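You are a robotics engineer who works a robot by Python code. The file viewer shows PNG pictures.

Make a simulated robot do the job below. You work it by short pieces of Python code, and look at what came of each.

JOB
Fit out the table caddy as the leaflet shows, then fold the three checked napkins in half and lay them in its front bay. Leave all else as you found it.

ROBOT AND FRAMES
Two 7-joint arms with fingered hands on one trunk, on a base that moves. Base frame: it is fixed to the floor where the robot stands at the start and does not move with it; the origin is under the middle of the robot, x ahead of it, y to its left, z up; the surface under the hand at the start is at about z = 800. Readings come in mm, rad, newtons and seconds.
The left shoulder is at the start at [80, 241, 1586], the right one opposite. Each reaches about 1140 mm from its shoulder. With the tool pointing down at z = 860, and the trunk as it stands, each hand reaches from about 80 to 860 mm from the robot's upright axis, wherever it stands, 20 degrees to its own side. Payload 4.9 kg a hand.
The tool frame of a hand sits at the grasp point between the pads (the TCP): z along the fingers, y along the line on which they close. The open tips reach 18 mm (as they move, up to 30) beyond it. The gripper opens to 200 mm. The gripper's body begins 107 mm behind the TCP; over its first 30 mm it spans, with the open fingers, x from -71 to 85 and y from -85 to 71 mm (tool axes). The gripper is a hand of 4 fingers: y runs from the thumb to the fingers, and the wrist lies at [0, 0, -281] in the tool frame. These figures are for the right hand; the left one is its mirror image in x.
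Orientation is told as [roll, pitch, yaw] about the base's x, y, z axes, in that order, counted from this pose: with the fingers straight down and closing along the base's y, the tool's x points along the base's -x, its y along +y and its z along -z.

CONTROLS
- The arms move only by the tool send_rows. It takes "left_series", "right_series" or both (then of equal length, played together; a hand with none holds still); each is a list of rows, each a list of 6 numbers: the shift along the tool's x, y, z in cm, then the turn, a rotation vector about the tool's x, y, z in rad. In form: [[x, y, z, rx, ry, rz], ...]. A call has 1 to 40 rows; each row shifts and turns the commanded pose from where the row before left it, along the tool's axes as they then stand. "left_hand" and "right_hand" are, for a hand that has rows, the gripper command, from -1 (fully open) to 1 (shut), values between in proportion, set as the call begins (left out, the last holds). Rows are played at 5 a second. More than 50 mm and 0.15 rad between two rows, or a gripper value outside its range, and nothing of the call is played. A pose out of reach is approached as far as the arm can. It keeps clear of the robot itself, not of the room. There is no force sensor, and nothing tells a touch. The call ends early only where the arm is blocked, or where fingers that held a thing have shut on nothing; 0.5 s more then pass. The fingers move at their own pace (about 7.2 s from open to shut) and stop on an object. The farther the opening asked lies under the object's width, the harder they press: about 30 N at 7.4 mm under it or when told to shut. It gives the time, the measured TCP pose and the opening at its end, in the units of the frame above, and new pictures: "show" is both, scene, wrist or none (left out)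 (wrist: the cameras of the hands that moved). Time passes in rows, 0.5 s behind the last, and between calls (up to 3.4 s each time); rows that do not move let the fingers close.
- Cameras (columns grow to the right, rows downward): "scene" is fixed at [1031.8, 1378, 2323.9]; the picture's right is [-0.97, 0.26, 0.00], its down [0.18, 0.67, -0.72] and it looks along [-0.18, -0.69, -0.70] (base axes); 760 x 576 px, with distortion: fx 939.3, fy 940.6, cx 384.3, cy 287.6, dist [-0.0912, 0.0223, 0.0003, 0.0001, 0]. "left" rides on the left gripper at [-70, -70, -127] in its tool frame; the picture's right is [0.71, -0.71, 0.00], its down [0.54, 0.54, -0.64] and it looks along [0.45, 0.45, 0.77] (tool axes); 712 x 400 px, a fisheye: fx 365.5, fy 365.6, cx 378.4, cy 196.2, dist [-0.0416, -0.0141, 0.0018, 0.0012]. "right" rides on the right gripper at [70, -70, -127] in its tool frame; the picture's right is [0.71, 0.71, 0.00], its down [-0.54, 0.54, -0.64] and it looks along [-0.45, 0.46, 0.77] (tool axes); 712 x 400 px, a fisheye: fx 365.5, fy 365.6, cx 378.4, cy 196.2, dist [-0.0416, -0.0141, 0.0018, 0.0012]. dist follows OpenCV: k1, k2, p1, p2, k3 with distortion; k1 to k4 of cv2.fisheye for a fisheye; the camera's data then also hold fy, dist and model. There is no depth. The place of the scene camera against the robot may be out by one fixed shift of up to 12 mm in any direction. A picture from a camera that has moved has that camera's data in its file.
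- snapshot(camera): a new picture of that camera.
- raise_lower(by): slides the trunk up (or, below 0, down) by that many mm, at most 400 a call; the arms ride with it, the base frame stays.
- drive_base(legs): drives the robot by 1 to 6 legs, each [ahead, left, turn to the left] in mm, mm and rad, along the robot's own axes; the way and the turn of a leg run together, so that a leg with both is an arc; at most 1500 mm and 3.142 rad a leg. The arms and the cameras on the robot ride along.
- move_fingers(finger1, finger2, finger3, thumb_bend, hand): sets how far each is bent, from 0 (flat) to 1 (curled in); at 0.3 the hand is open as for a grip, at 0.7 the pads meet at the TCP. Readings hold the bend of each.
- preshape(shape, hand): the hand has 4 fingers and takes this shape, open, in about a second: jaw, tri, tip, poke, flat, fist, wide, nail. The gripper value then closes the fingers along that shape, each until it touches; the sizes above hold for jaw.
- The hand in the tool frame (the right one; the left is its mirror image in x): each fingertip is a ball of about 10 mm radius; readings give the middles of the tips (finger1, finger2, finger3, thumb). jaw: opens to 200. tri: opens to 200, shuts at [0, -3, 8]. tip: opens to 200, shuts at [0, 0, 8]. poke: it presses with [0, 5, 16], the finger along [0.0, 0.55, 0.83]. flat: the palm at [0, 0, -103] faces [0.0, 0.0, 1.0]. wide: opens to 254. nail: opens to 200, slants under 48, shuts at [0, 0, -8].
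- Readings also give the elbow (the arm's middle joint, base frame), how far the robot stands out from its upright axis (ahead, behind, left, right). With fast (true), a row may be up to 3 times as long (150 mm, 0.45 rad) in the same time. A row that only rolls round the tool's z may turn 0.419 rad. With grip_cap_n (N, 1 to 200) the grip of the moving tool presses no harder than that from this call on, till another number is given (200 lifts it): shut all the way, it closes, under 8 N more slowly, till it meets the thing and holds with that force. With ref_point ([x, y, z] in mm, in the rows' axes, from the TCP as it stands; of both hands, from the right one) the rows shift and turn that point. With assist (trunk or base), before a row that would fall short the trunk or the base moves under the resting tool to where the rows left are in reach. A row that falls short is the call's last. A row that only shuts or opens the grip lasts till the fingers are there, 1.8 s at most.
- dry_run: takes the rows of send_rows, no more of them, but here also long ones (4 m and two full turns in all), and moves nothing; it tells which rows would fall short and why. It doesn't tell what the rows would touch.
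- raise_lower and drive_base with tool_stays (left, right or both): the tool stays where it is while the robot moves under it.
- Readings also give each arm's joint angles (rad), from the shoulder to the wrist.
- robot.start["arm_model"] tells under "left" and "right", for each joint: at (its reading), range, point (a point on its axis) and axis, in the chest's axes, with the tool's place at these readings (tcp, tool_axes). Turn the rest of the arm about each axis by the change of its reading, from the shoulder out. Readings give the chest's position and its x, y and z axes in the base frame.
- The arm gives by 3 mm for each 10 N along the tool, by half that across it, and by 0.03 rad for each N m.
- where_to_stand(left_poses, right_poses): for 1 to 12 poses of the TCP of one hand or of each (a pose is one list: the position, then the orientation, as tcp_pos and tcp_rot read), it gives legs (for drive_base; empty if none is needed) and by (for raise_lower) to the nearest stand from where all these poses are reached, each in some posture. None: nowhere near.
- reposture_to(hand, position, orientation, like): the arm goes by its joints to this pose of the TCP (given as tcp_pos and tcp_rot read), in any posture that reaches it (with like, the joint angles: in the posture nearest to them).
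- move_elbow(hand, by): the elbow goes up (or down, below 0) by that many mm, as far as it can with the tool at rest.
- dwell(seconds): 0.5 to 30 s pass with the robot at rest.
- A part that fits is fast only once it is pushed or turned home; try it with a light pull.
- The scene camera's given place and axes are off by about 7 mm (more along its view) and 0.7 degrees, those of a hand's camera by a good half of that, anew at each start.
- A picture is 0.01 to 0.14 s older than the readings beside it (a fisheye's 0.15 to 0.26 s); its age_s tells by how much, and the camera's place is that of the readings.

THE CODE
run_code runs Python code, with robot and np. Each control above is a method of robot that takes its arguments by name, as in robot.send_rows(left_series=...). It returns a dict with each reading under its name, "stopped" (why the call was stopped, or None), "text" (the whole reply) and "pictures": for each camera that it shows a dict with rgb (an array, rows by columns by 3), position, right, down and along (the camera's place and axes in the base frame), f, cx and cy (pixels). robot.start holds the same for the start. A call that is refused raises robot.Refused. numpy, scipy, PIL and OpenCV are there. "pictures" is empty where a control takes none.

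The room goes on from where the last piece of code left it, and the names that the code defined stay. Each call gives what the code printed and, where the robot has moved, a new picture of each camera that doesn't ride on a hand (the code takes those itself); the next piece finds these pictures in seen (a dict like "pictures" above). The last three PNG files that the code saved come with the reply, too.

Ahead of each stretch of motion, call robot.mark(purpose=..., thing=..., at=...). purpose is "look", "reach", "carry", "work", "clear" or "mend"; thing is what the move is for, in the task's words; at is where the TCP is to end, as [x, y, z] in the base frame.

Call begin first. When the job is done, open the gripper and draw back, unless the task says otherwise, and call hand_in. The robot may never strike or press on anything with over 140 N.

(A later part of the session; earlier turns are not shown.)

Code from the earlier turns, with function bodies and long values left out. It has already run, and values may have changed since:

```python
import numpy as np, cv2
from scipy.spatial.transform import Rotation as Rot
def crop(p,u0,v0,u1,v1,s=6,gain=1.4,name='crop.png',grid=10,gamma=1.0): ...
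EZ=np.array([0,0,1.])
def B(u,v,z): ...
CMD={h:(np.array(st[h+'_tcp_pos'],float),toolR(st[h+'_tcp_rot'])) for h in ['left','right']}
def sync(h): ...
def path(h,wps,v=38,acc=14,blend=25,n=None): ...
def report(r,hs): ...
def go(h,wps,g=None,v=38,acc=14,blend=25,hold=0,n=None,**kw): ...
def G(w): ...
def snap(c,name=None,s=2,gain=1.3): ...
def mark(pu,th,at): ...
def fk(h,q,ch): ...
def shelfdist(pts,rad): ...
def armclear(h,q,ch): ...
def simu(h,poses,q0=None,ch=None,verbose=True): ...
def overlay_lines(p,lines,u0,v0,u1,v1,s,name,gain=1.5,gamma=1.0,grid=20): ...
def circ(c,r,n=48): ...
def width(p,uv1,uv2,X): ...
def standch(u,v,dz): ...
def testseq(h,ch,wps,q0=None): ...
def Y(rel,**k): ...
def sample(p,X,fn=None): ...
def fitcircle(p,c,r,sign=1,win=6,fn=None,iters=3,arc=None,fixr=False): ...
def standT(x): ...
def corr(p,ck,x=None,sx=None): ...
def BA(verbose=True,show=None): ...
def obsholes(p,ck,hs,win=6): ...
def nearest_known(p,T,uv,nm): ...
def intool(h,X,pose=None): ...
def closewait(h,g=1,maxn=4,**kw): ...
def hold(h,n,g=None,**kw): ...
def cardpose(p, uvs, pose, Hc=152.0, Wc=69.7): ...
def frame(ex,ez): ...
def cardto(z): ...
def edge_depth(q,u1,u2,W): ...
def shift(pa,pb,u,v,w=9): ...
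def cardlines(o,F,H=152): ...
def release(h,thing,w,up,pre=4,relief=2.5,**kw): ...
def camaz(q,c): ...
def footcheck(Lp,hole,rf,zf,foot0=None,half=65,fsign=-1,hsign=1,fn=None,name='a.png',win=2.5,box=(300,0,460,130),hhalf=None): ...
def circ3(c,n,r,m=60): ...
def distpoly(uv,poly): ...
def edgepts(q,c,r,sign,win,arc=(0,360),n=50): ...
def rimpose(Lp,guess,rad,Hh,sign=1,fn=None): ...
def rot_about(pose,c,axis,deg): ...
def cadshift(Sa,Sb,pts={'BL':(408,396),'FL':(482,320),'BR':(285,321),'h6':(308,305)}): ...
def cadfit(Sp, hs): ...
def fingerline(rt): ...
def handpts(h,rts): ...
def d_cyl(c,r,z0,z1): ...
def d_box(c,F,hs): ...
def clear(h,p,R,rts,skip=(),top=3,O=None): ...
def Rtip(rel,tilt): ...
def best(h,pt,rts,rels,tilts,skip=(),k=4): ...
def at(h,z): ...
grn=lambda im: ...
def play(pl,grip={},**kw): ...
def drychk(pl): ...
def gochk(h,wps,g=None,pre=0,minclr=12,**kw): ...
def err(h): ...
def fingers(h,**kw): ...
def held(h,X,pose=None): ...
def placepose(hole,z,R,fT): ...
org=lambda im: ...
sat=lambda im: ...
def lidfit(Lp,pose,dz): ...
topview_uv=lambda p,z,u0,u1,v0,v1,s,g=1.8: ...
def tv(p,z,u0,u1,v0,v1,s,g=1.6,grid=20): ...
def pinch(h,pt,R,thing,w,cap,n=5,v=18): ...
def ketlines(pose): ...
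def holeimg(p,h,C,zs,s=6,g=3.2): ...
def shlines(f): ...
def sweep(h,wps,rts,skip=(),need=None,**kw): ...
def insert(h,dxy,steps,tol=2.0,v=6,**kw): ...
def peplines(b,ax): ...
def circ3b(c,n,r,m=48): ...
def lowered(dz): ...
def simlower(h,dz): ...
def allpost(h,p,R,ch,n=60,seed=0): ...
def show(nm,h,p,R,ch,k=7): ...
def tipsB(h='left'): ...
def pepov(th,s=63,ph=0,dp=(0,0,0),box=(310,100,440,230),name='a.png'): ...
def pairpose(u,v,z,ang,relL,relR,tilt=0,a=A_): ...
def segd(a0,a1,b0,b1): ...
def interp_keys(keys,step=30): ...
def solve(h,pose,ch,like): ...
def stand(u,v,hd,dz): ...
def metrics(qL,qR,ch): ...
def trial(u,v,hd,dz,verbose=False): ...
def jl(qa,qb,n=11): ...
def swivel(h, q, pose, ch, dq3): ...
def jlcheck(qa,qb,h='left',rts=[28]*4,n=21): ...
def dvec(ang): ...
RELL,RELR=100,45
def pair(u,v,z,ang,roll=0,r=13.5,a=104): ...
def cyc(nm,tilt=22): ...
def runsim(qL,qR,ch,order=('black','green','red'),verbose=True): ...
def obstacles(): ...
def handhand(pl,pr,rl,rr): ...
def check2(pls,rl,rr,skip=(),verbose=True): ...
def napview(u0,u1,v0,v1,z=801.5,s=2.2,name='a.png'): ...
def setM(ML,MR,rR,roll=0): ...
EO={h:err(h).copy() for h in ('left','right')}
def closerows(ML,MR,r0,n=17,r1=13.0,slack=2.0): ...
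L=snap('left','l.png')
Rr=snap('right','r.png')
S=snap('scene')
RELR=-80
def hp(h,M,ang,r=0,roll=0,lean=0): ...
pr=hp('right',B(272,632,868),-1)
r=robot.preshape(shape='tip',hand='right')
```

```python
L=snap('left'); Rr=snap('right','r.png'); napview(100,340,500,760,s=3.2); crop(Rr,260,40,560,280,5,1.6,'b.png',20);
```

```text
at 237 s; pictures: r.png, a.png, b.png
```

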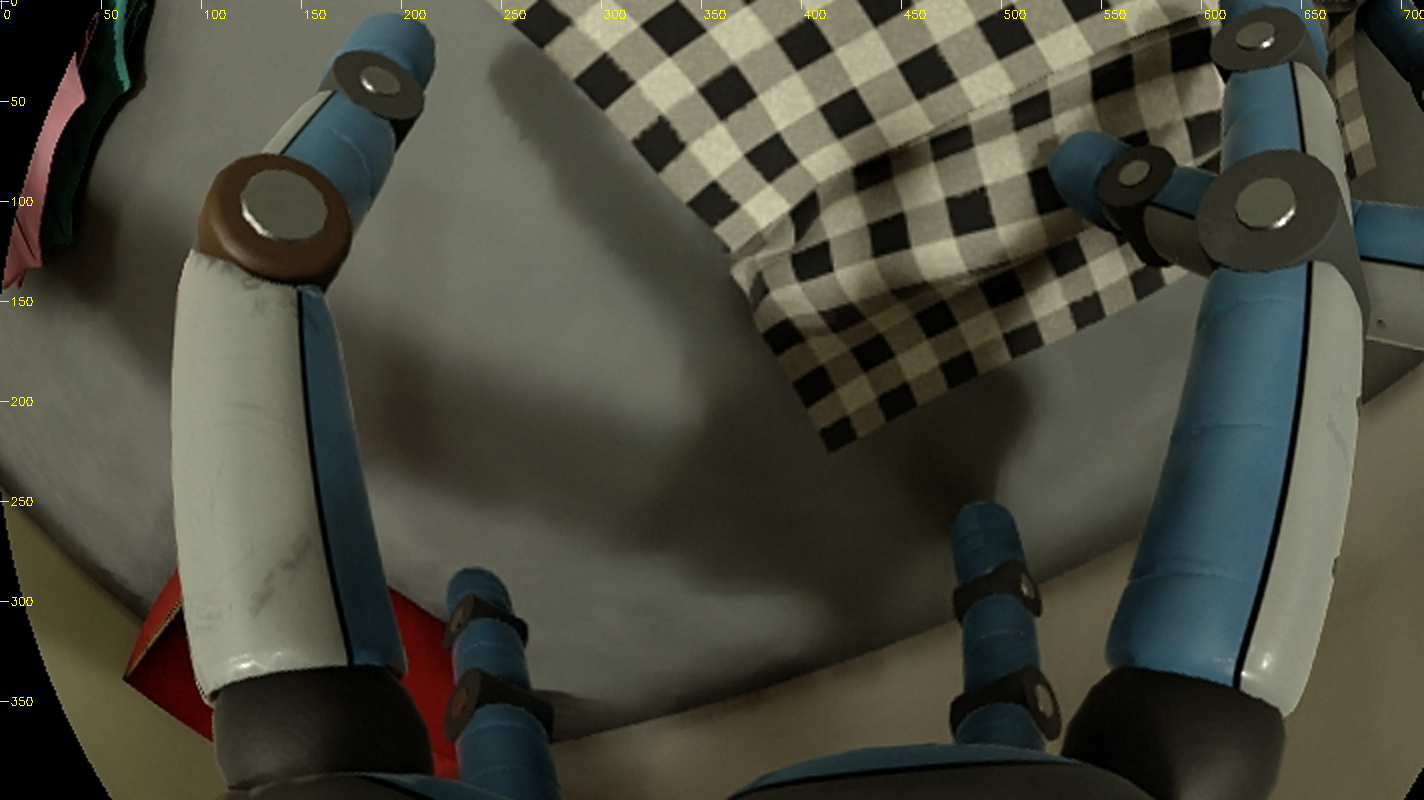

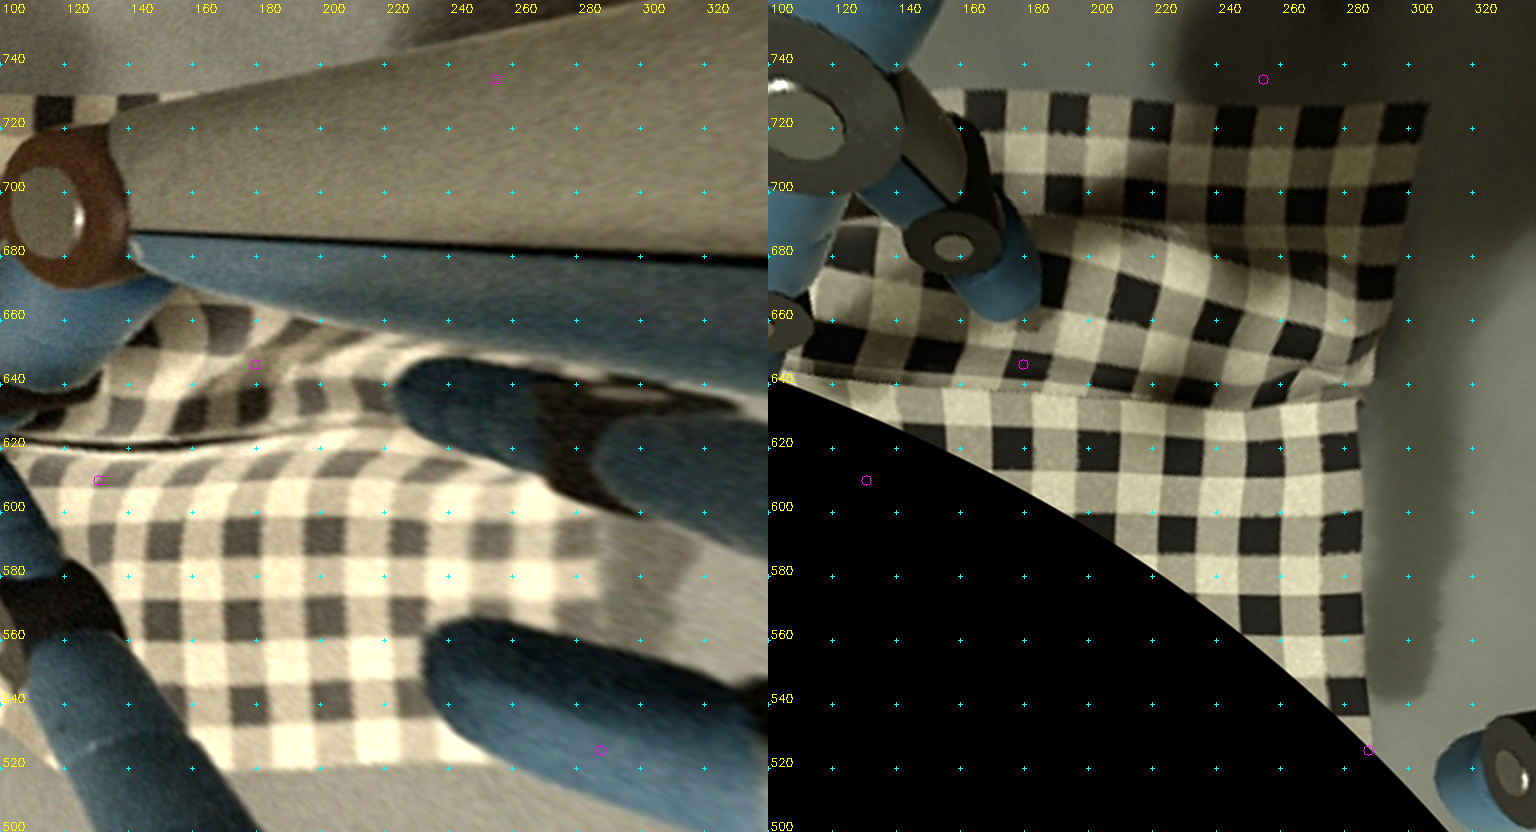

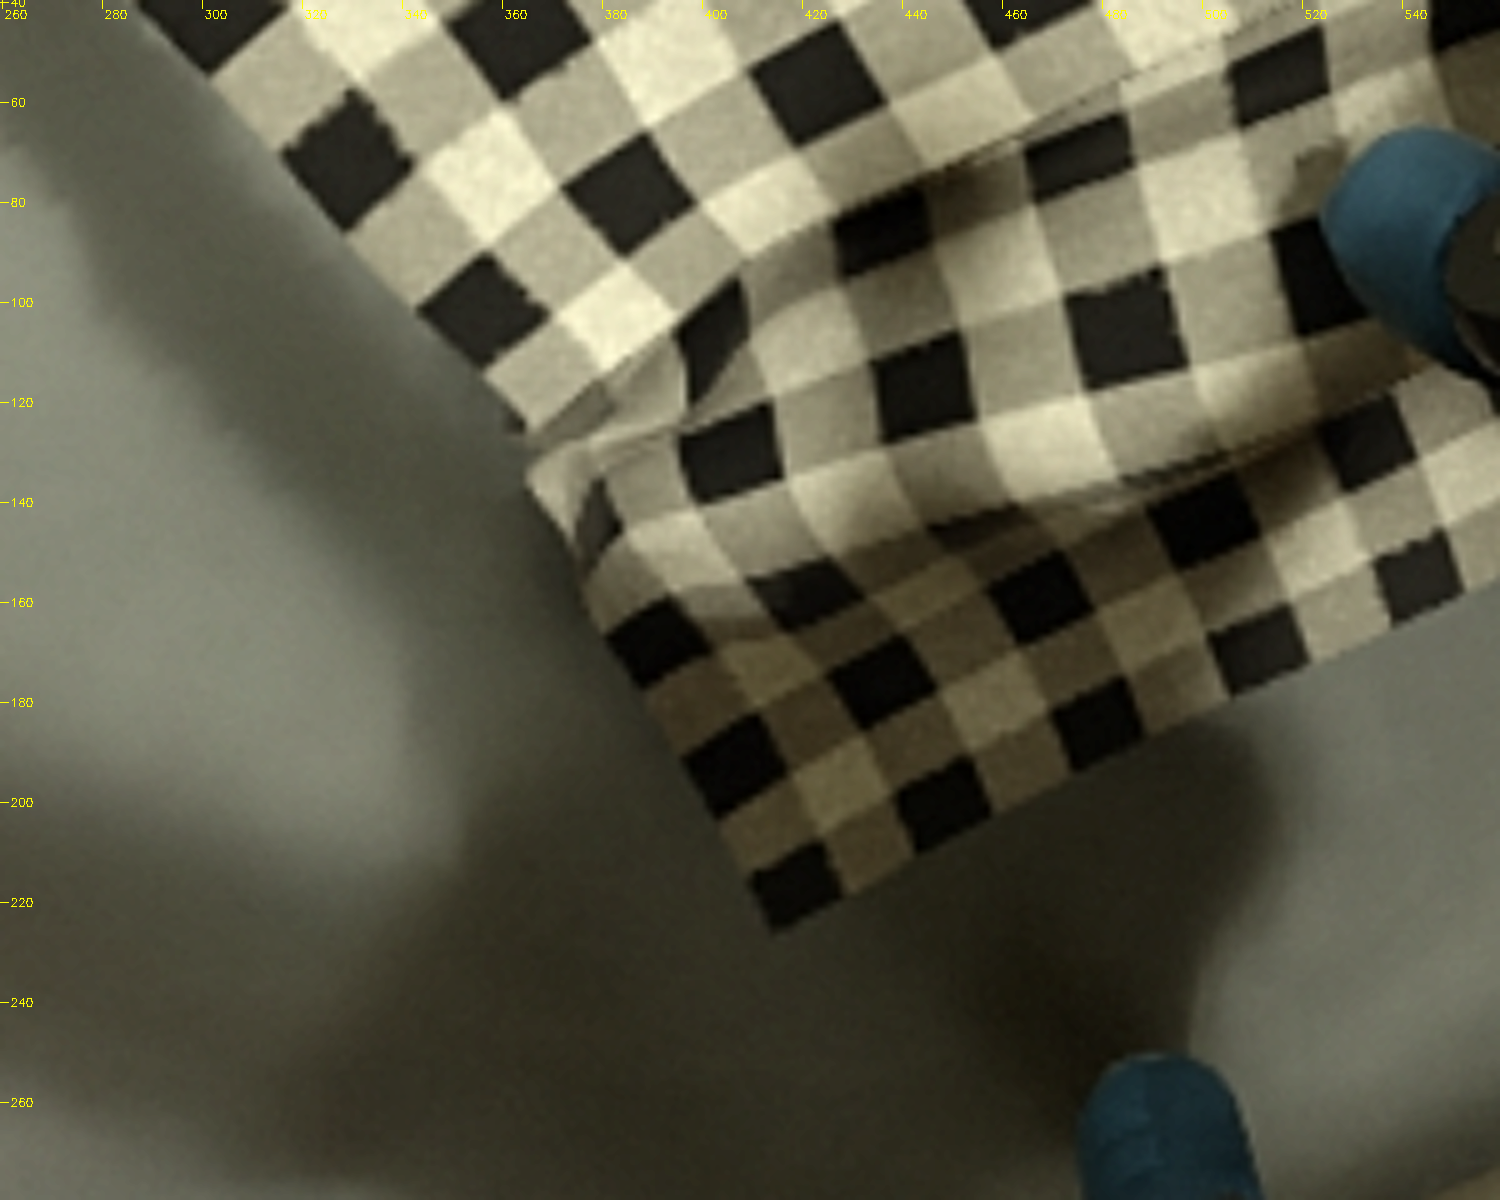

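```python
RELR=-76
pl=(CMD['left'][0]-B(0,-3,35),CMD['left'][1])
pr=hp('right',B(262,645,842),-1)
P2={'left':path('left',[pl],n=6),'right':path('right',[pr],n=23)}
check2(P2,[116,10,116,18],[None,60,None,60],skip=('table',))
mark('mend','black napkin',pl[0])
r=play(P2,{'right':G(60)},grip_cap_n=28); print(r['left_fingertips'],r['right_fingertips'])
```

```text
rows 23 {'left': ((-6.8, 'mat', 'f1'), 5), 'right': ((89.9, 'mat', 'f1'), 22)} hands ((2.0, 'f3', 'f1'), 21) 
 shelf 116 82 ikerr 0.0 arms/trunk [ 85. 102. 290.] 
 end [-0.48  0.75 -0.48  0.84  0.31 -1.54 -2.17] [ 1.11  1.02 -1.7   1.49  1.02 -1.42  0.24]
left t 241.5 uvz [ 67.1 632.8 819.1] rpy [-0.5 -1.4 44.1] err [1.7 0.5 3.4] 0.57 w 8.4 bend [0.25, 0.72, 0.26, 0.65] elbow [-225.  340. 1152.] q [-0.48  0.74 -0.49  0.86  0.3  -1.56 -2.15]
right t 241.5 uvz [261.5 644.1 849.6] rpy [  -0.1   -0.1 -131.7] err [-0.5 -0.9 -0.4] 0.16 w 61.6 bend [0.0, 0.58, 0.0, 0.58] elbow [ 410.  262. 1215.] q [ 1.12  1.01 -1.7   1.51  1.01 -1.43  0.24]
[[-116.9, -0.9, 5.8], [0.0, 0.6, 6.8], [115.3, 0.8, 5.8], [-0.5, -17.7, 5.4]] [[145.7, 0.4, -14.3], [0.0, 40.2, 7.2], [-146.0, 0.2, -12.6], [-1.1, -40.2, 8.4]]
at 242 s; pictures: scene
```

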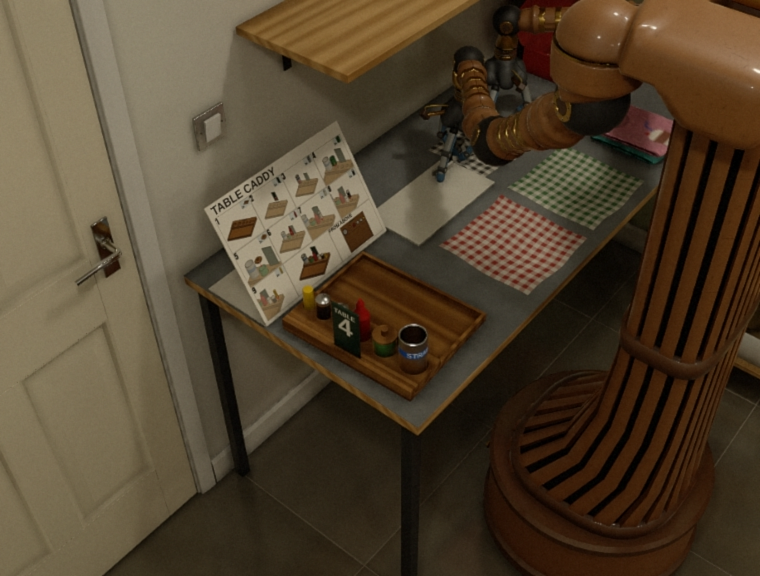

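```python
L=snap('left','l.png'); Rr=snap('right','r.png'); napview(20,340,490,770,s=2.6)
```

```text
at 242 s; pictures: l.png, r.png, a.png
```

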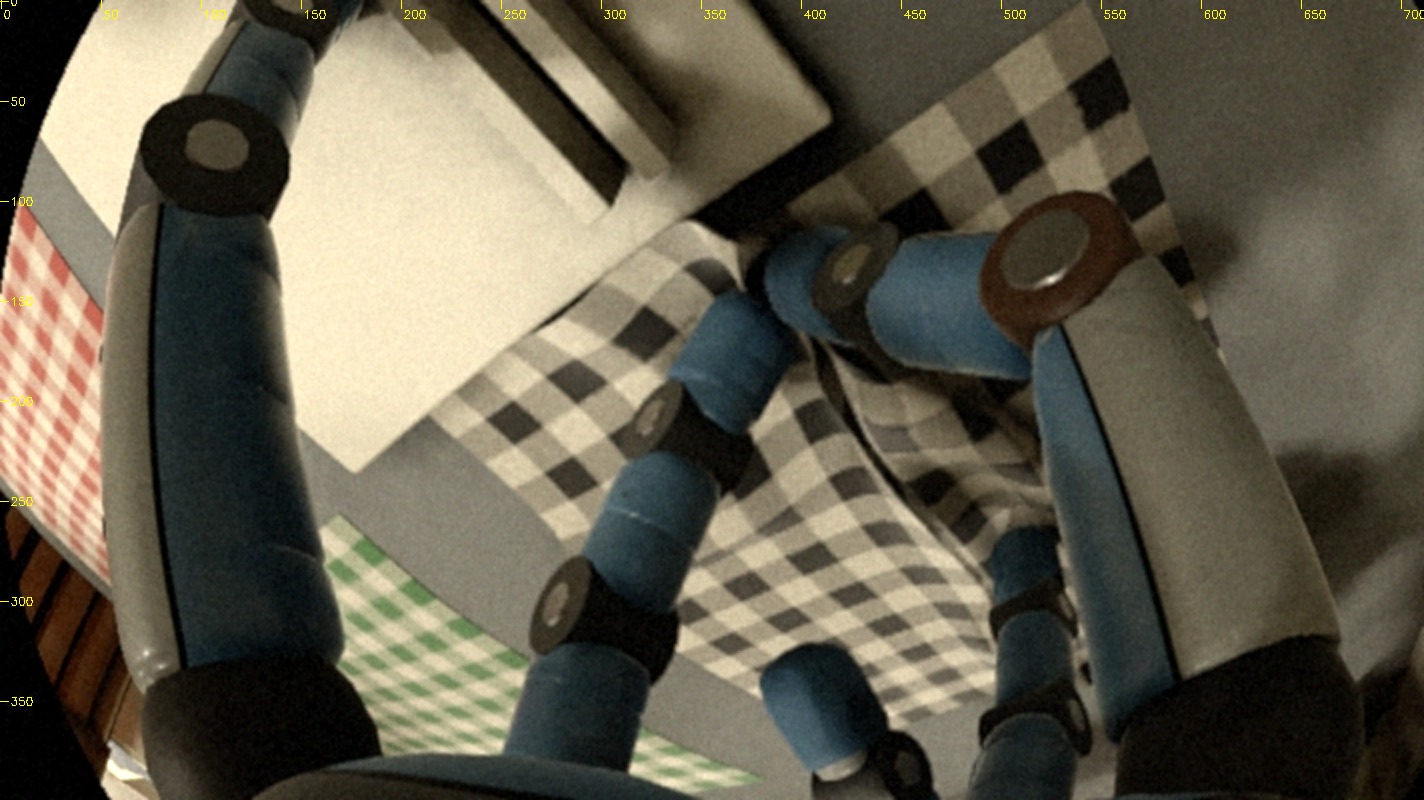

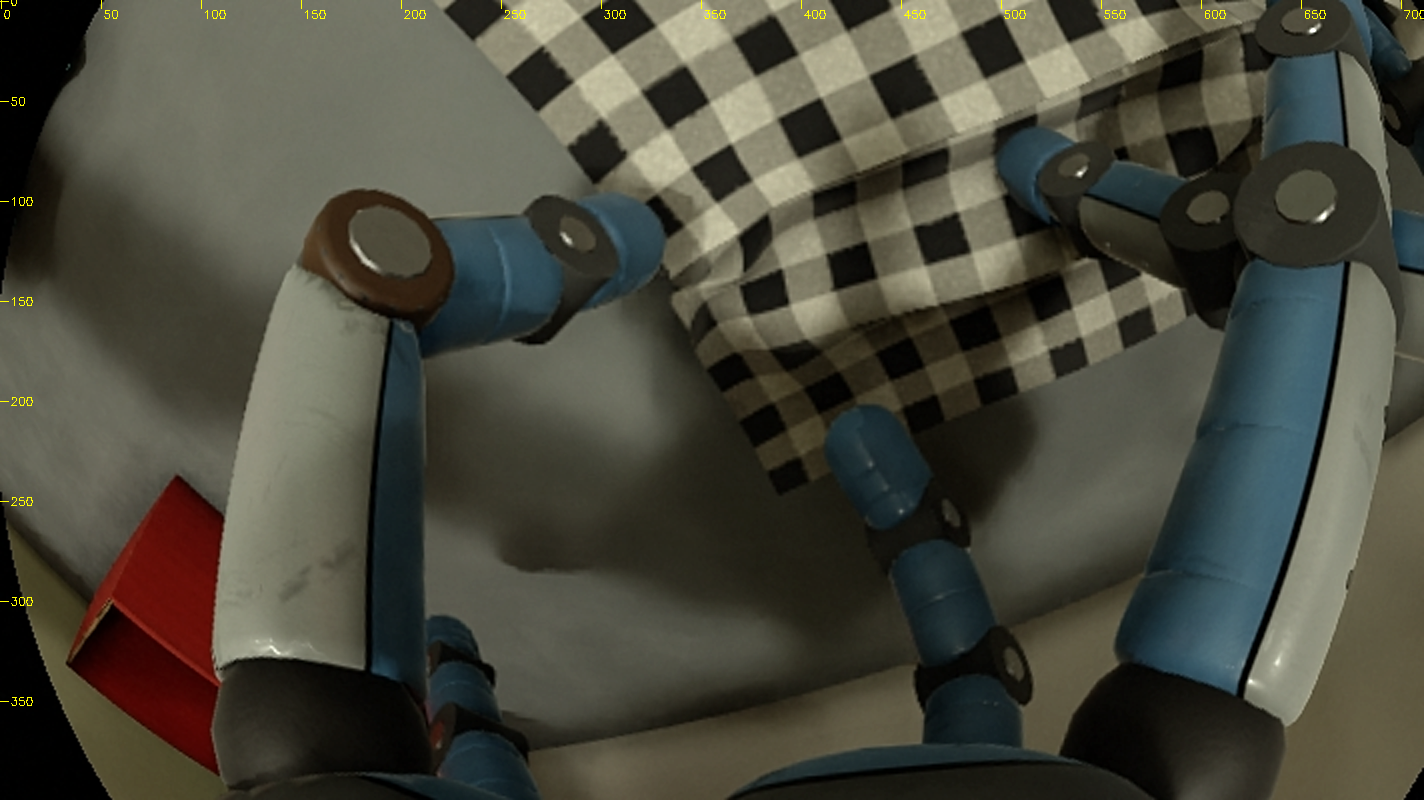

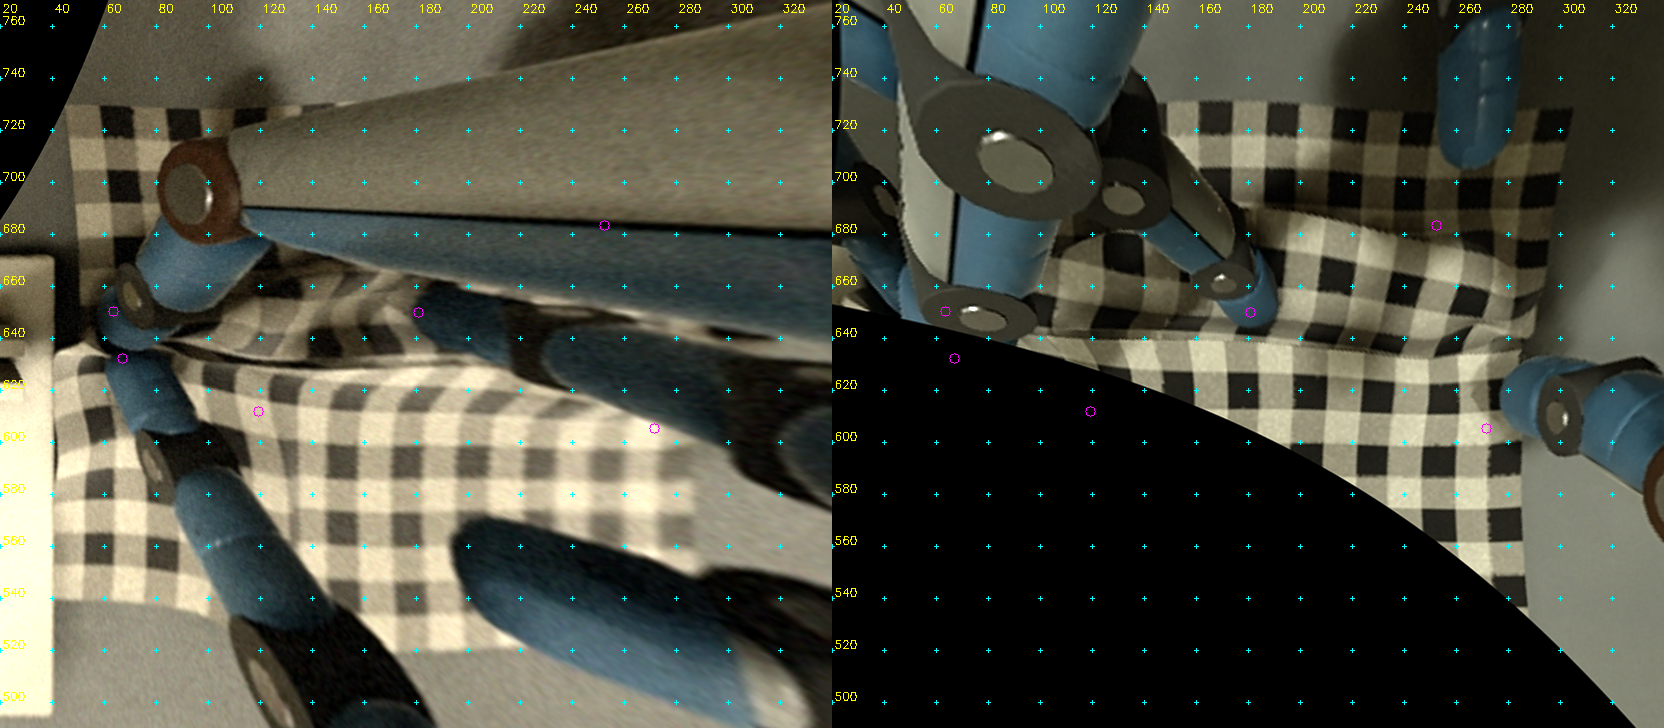

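```python
EO['right']=err('right').copy()
pr=hp('right',B(261,645,810.0),-1); pr=(pr[0]-EO['right'],pr[1])
mark('mend','black napkin',pr[0])
r=play({'right':path('right',[(pr[0]+[0,0,8],pr[1]),pr],n=5,blend=2)}); print(r['right_fingertips'])
pl2=(CMD['left'][0]+B(0,3,0),CMD['left'][1]); pr2=(pr[0]+B(6,4,0),pr[1])
n=11
P2={h:[(CMD[h][0]+(t[0]-CMD[h][0])*min(1,i/10),t[1]) for i in range(1,n+1)] for h,t in (('left',pl2),('right',pr2))}
r=play(P2,{'left':G(68),'right':G(115)}); print(r['left_fingertips'],r['right_fingertips'])
```

```text
right t 242.8 uvz [260.7 645.1 819.1] rpy [  -0.1   -0.1 -131.8] err [-0.8 -0.8  0.7] 0.18 w 61.6 bend [0.0, 0.58, 0.0, 0.58] elbow [ 401.  265. 1206.] q [ 1.1   0.99 -1.72  1.44  1.   -1.38  0.22]
[[145.7, 0.4, -14.3], [0.0, 40.2, 7.2], [-146.0, 0.2, -12.6], [-1.1, -40.2, 8.4]]
left t 247.1 uvz [ 66.6 635.5 819.9] rpy [-0.2 -0.9 44.1] err [1.3 0.1 4.2] 0.11 w 69.6 bend [0.0, 0.56, 0.0, 0.56] elbow [-225.  342. 1154.] q [-0.48  0.75 -0.48  0.85  0.31 -1.55 -2.16]
right t 247.1 uvz [266.5 649.1 818.9] rpy [  -0.2   -0.1 -131.8] err [-1.  -0.8  0.5] 0.22 w 65.0 bend [0.0, 0.56, 0.0, 0.58] elbow [ 399.  268. 1207.] q [ 1.09  0.99 -1.71  1.42  1.   -1.37  0.21]
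[[-145.6, 0.4, -13.2], [-0.6, 45.0, 7.4], [146.1, 0.0, -12.6], [0.2, -43.8, 8.3]] [[143.3, 0.5, -11.3], [-0.3, 44.0, 8.2], [-143.7, 0.7, -9.8], [0.2, -38.2, 8.6]]
at 247 s; pictures: scene
```

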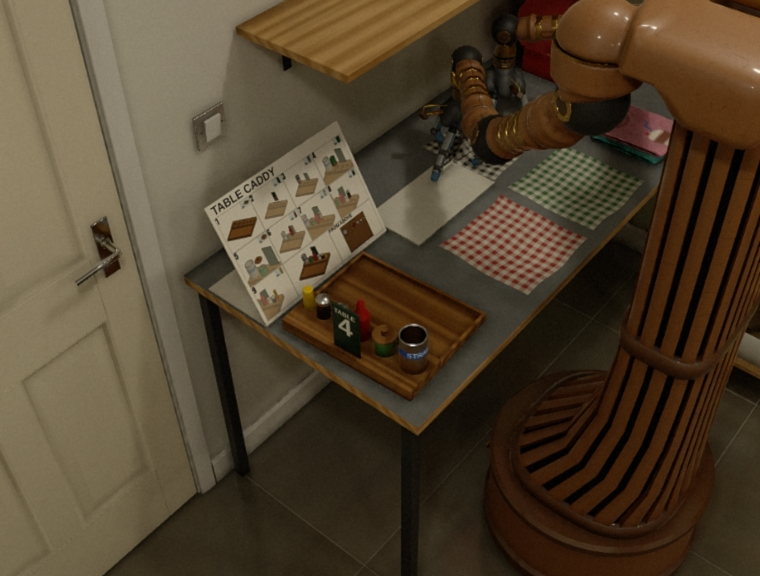

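```python
L=snap('left','l.png'); Rr=snap('right','r.png'); napview(20,340,480,780,s=2.6)
```

```text
at 247 s; pictures: l.png, r.png, a.png
```

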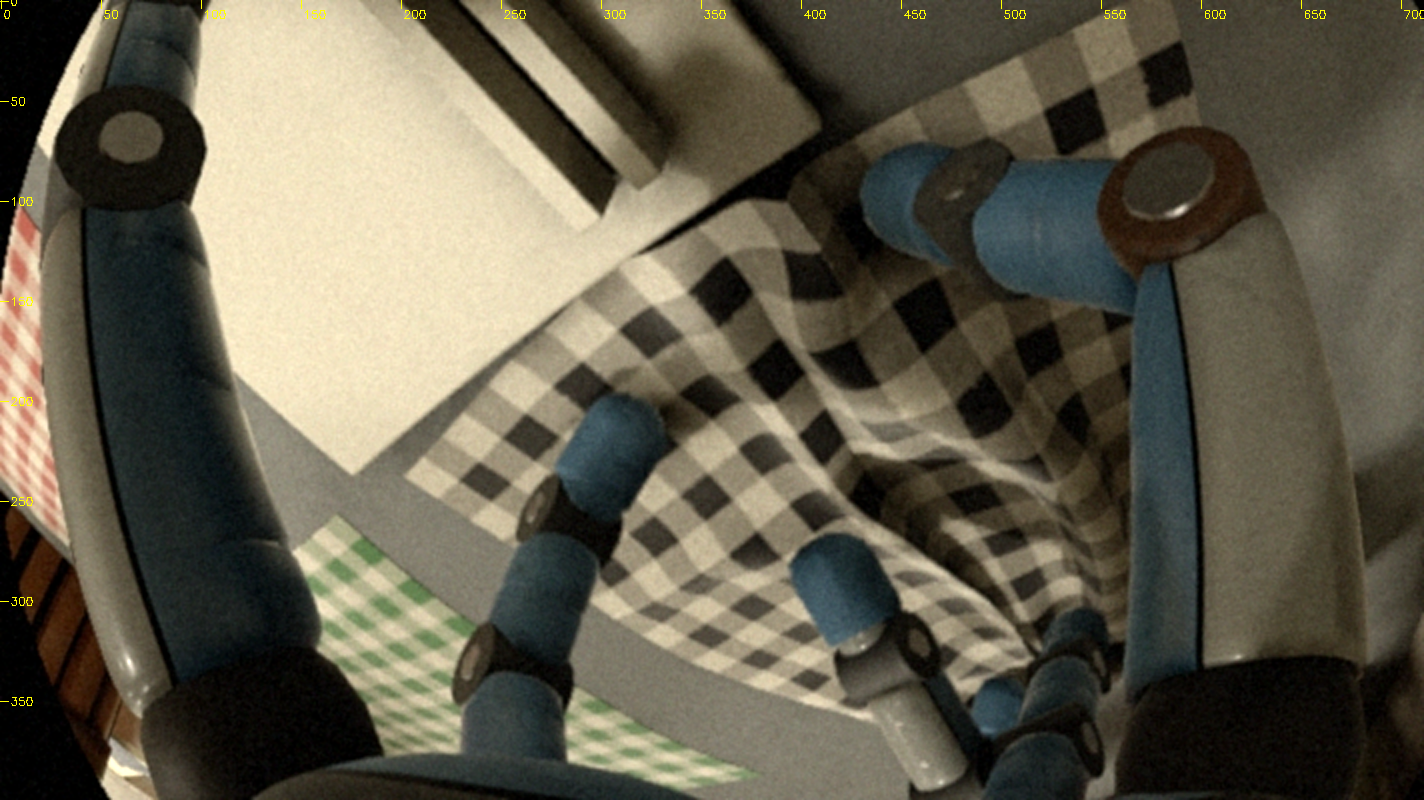

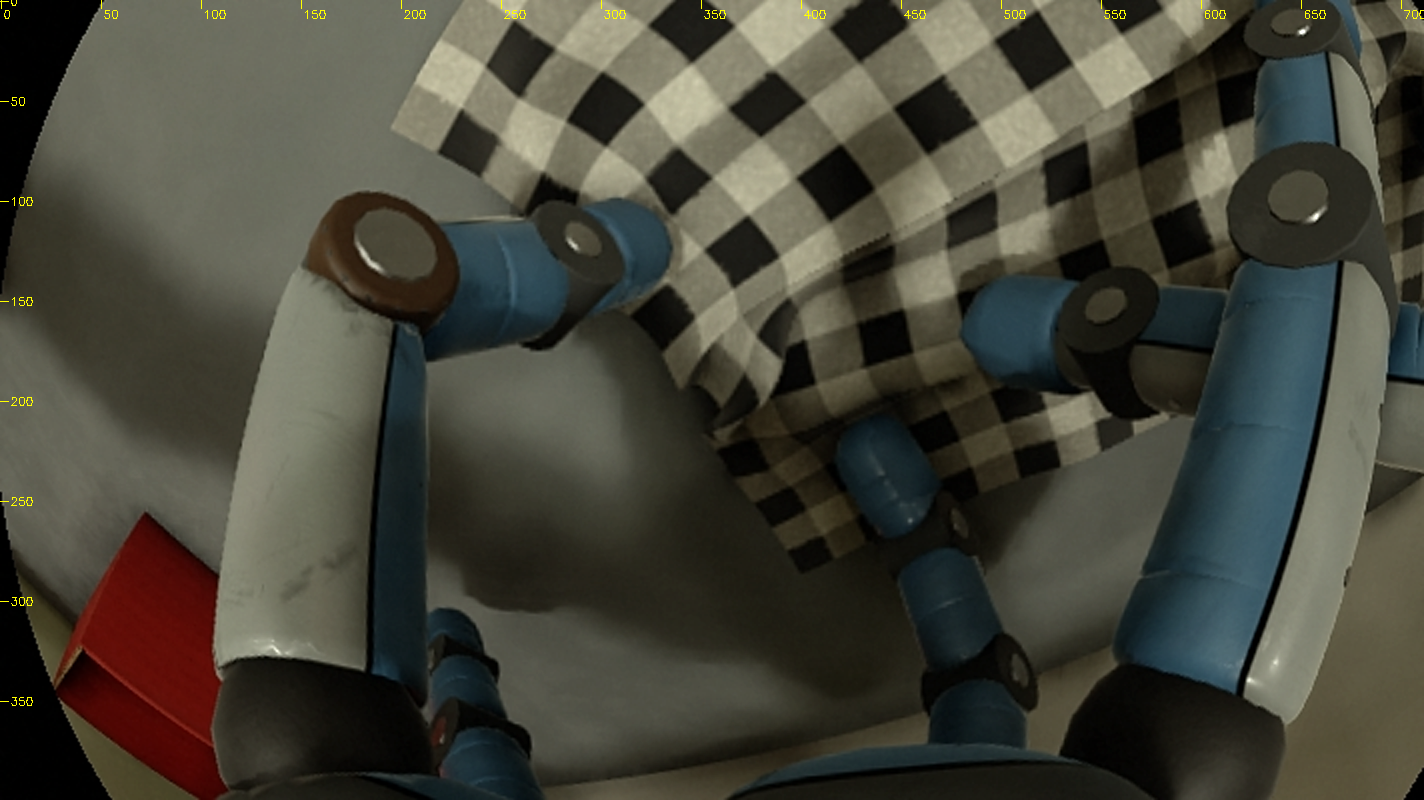

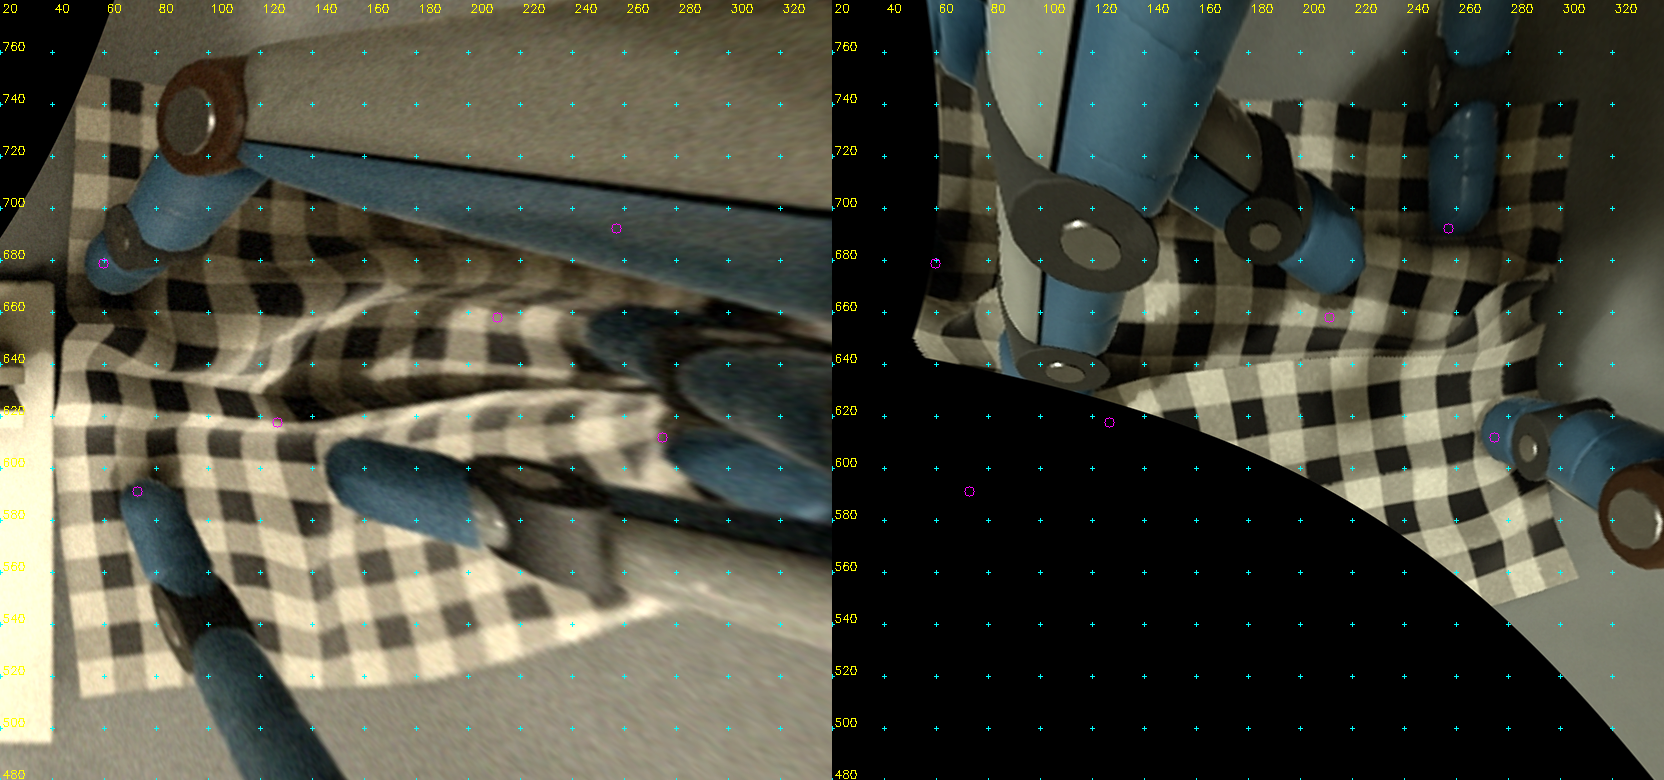

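```python
print(r['text']); print(G(115),G(68))
s=robot.snapshot(camera='right'); print(s['text'][:900])
```

```text
time: 247.1
left_tcp_pos: [312.7, -557.2, 819.9]
left_tcp_rot: [-0.004, -0.016, 0.77]
left_grip_width: 69.6
left_shape: tip
left_bend: [0.0, 0.56, 0.0, 0.56]
left_fingertips: [[-145.6, 0.4, -13.2], [-0.6, 45.0, 7.4], [146.1, 0.0, -12.6], [0.2, -43.8, 8.3]]
left_joint angles: [-0.475, 0.749, -0.483, 0.853, 0.311, -1.552, -2.162]
left_elbow: [381.0, -149.0, 1154.0]
right_tcp_pos: [157.4, -683.8, 818.9]
right_tcp_rot: [-0.003, -0.002, -2.3]
right_grip_width: 65.0
right_shape: tip
right_bend: [0.0, 0.56, 0.0, 0.58]
right_fingertips: [[143.3, 0.5, -11.3], [-0.3, 44.0, 8.2], [-143.7, 0.7, -9.8], [0.2, -38.2, 8.6]]
right_joint angles: [1.094, 0.991, -1.712, 1.421, 1.002, -1.372, 0.209]
right_elbow: [-171.0, -449.0, 1207.0]
left joints allow a turn about the tool's z of: [0.873, -5.585]
right joints allow a turn about the tool's z of: [3.142, -3.316]
trunk travel left (down, up): [-474.0, 366.0]
robot x, y, heading: [111.2, 109.0, -0.95]
stands out: [760.0, 300.0, 340.0, 640.0]
chest position: [109.5, 98.9, 1456.2]
chest axes: [[0.584, -0.8117, -0.0039], [0.8118, 0.584, 0.0025], [0.0002, -0.0046, 1.0]]
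-0.1499999999999999 0.31999999999999995
taken
at 247 s; pictures: none, as the robot has not moved
```

```python
r=robot.dwell(seconds=1.0); report(r,['left','right']); print(r['left_fingertips'],r['right_fingertips'])
L=snap('left'); Rr=snap('right','r.png'); napview(20,340,480,780,s=2.6)
```

```text
left t 248.1 uvz [ 66.9 635.4 820.1] rpy [-0.1 -0.9 44.1] err [1.5 0.1 4.4] 0.11 w 68.2 bend [0.0, 0.56, 0.0, 0.56] elbow [-224.  343. 1154.] q [-0.48  0.75 -0.48  0.85  0.31 -1.55 -2.16]
right t 248.1 uvz [266.5 649.1 818.9] rpy [  -0.2   -0.1 -131.8] err [-1.  -0.8  0.5] 0.22 w 65.0 bend [0.0, 0.56, 0.0, 0.58] elbow [ 399.  268. 1207.] q [ 1.09  0.99 -1.71  1.42  1.   -1.37  0.21]
[[-145.6, 0.4, -13.2], [-0.2, 43.1, 8.5], [146.1, 0.0, -12.6], [0.2, -43.8, 8.3]] [[143.3, 0.5, -11.3], [-0.3, 44.0, 8.2], [-143.1, -0.4, -10.6], [0.2, -38.2, 8.6]]
at 248 s; pictures: scene, r.png, a.png
```

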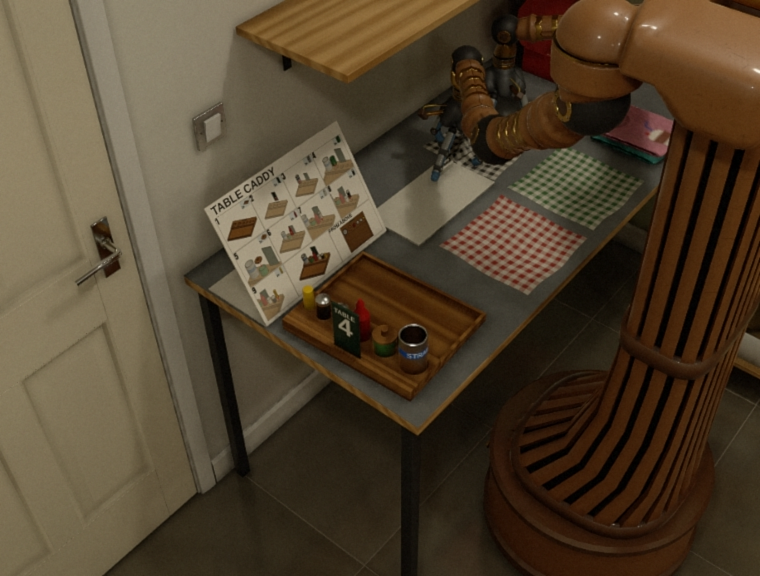

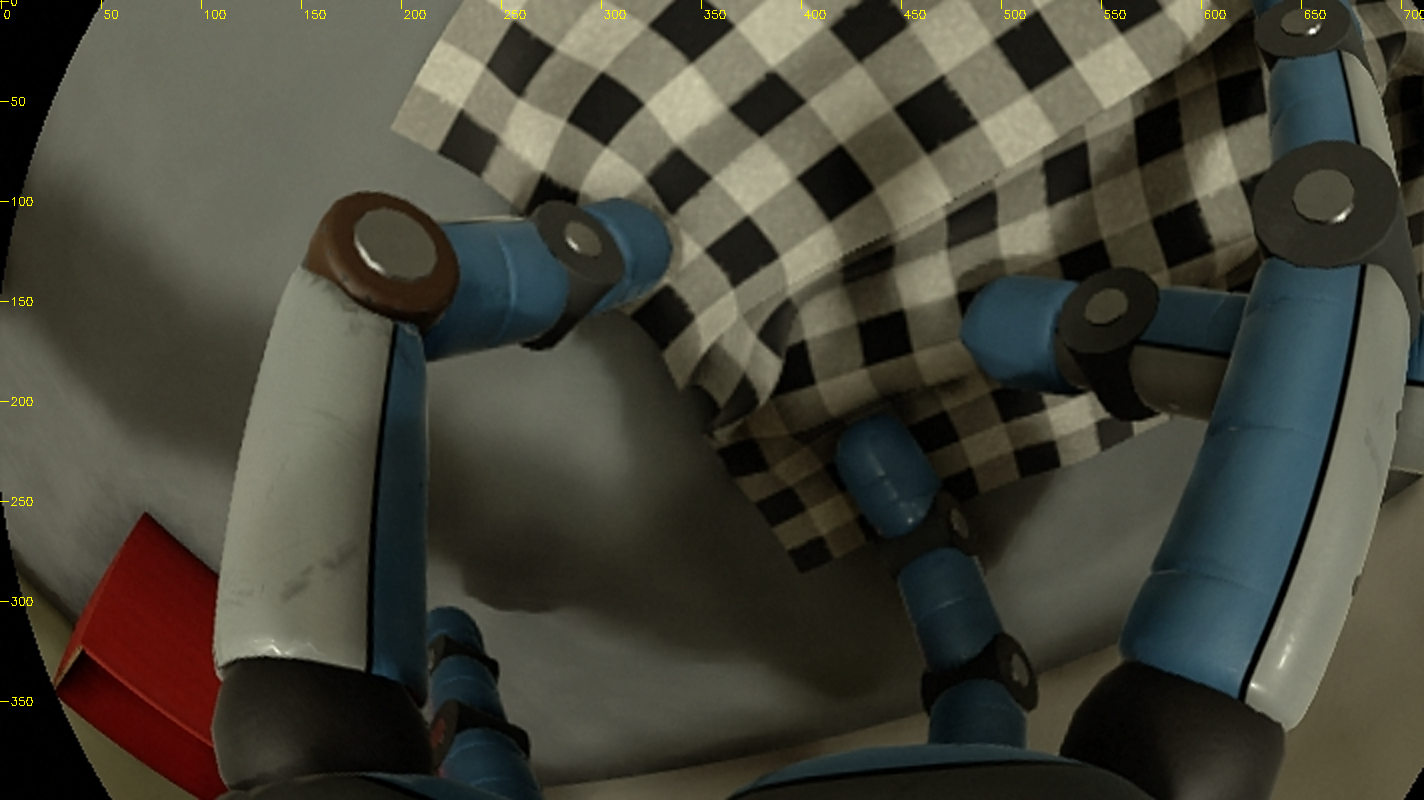

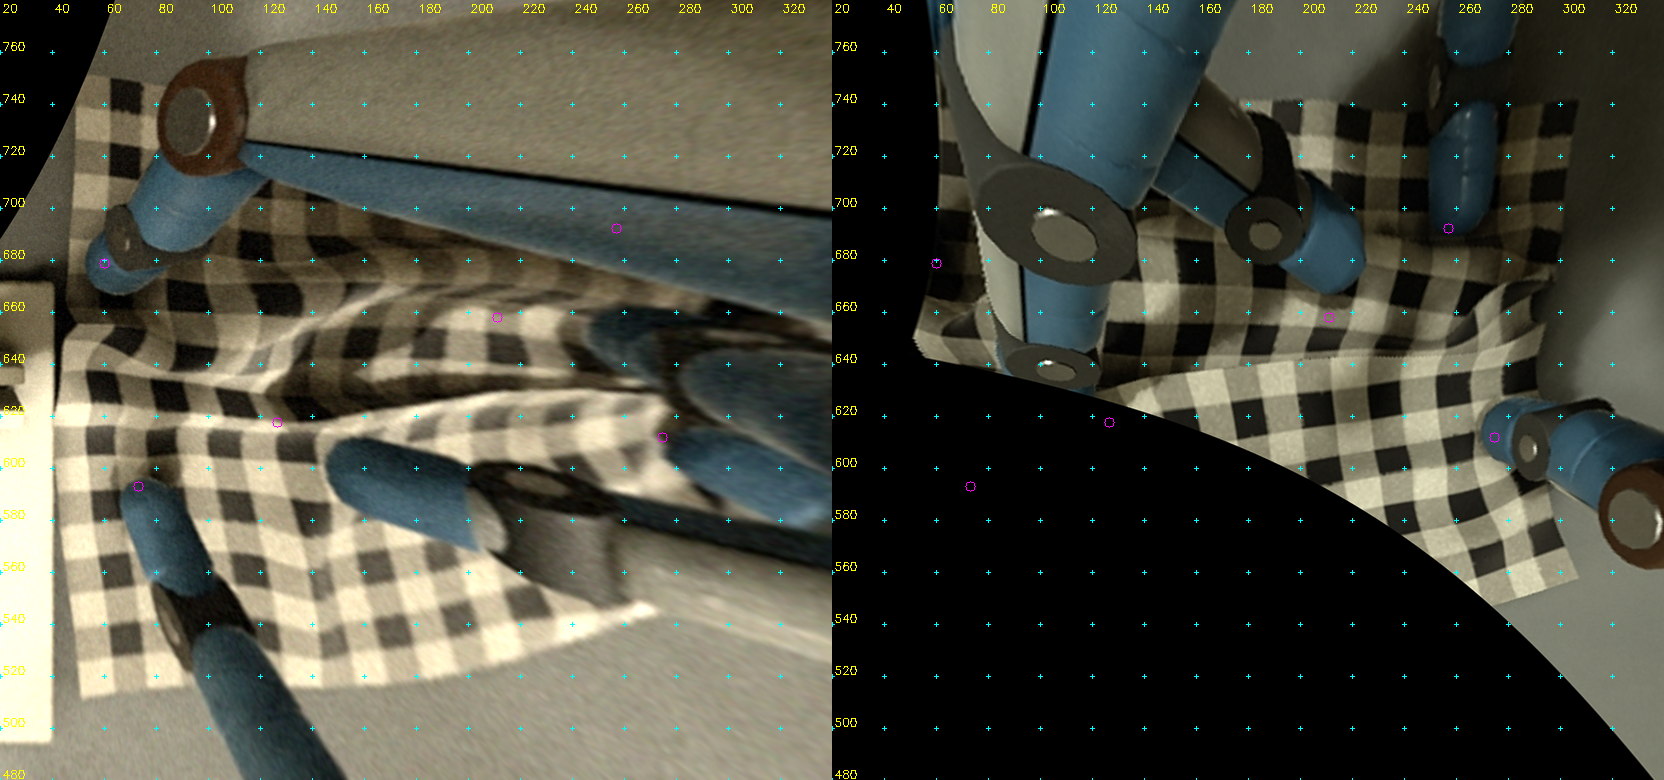

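```python
p,R=CMD['right']; mark('mend','black napkin',p+B(0,-2,0))
r=play({'right':[(p+B(0,-1,0),R),(p+B(0,-2,0),R)]},{'right':G(135)},grip_cap_n=40); print(r['right_fingertips'])
Rr=snap('right','r.png')
```

```text
right t 249.0 uvz [267.4 646.9 818.5] rpy [   0.    -0.1 -131.7] err [-0.1 -1.1  0.1] 0.12 w 137.6 bend [0.0, 0.43, 0.0, 0.43] elbow [ 402.  265. 1206.] q [ 1.1   0.99 -1.72  1.43  1.   -1.37  0.21]
[[146.2, -0.8, -13.1], [-0.8, 79.4, 7.8], [-146.0, 0.4, -12.6], [-0.3, -83.9, 7.4]]
at 250 s; pictures: scene, r.png
```

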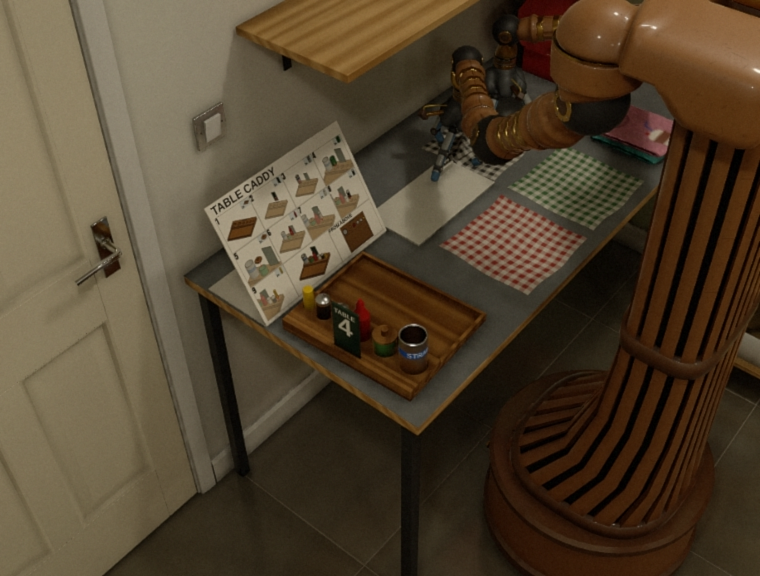

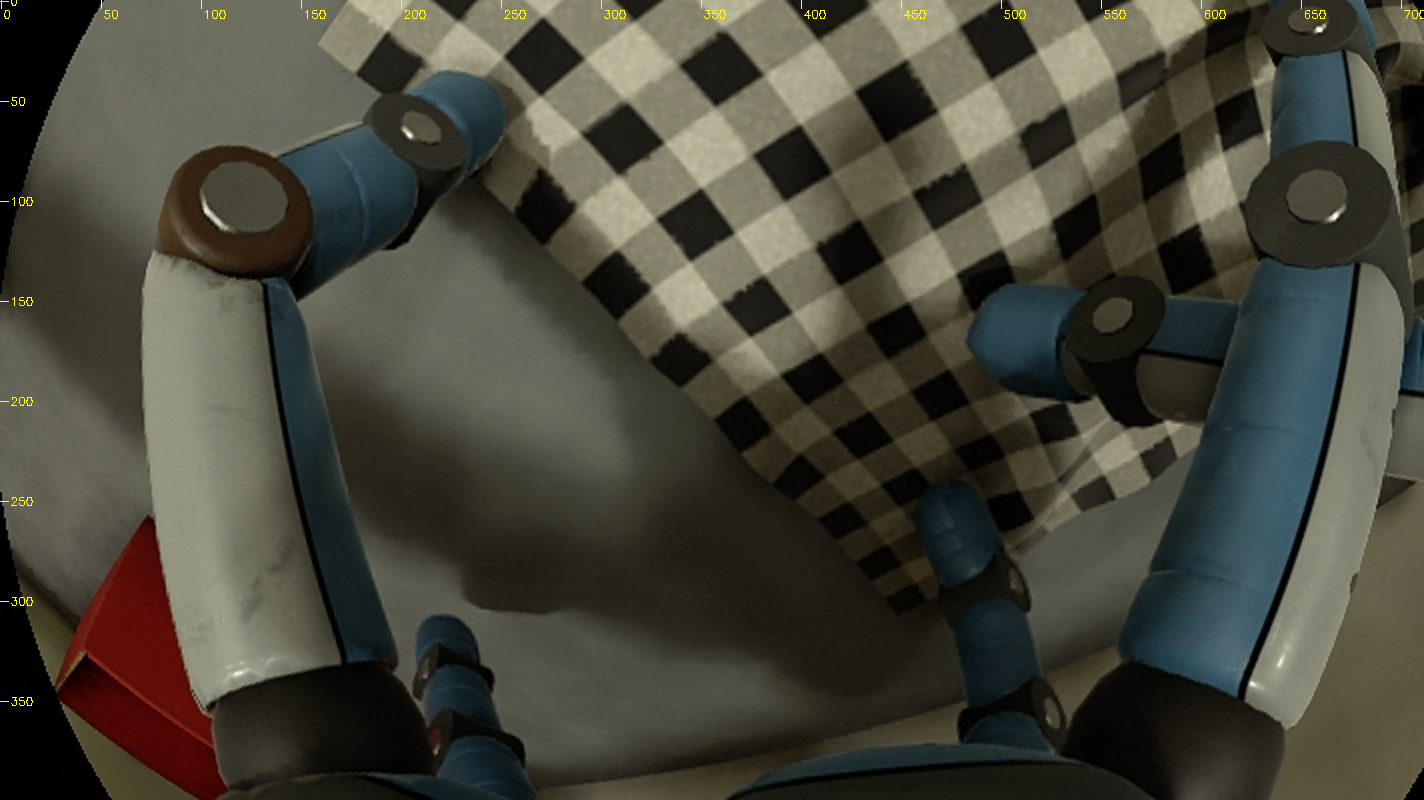

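```python
up={h:(CMD[h][0]+[0,0,24],CMD[h][1]) for h in ('left','right')}
mark('mend','black napkin',up['left'][0])
r=play({h:path(h,[up[h]],n=2) for h in up}); print(r['left_fingertips'],r['right_fingertips'])
L=snap('left','l.png'); Rr=snap('right','r.png'); napview(20,340,470,800,s=2.6)
```

```text
left t 250.8 uvz [ 65.3 635.2 841.4] rpy [-0.4 -1.  44.1] err [-0.  -0.1  1.7] 0.24 w 66.8 bend [0.0, 0.57, 0.0, 0.57] elbow [-231.  342. 1150.] q [-0.46  0.74 -0.49  0.93  0.3  -1.61 -2.15]
right t 250.8 uvz [267.1 647.8 842.1] rpy [   0.    -0.2 -131.8] err [-0.4 -0.1 -0.3] 0.18 w 117.8 bend [0.0, 0.47, 0.0, 0.46] elbow [ 407.  264. 1214.] q [ 1.11  1.01 -1.7   1.48  1.01 -1.41  0.22]
[[-145.6, 0.4, -13.2], [0.2, 42.7, 8.2], [146.1, 0.0, -12.6], [0.1, -43.1, 8.2]] [[146.2, -0.8, -13.1], [0.1, 67.4, 7.6], [-145.8, 0.4, -12.6], [0.1, -70.0, 8.0]]
at 251 s; pictures: scene, l.png, r.png, a.png
```

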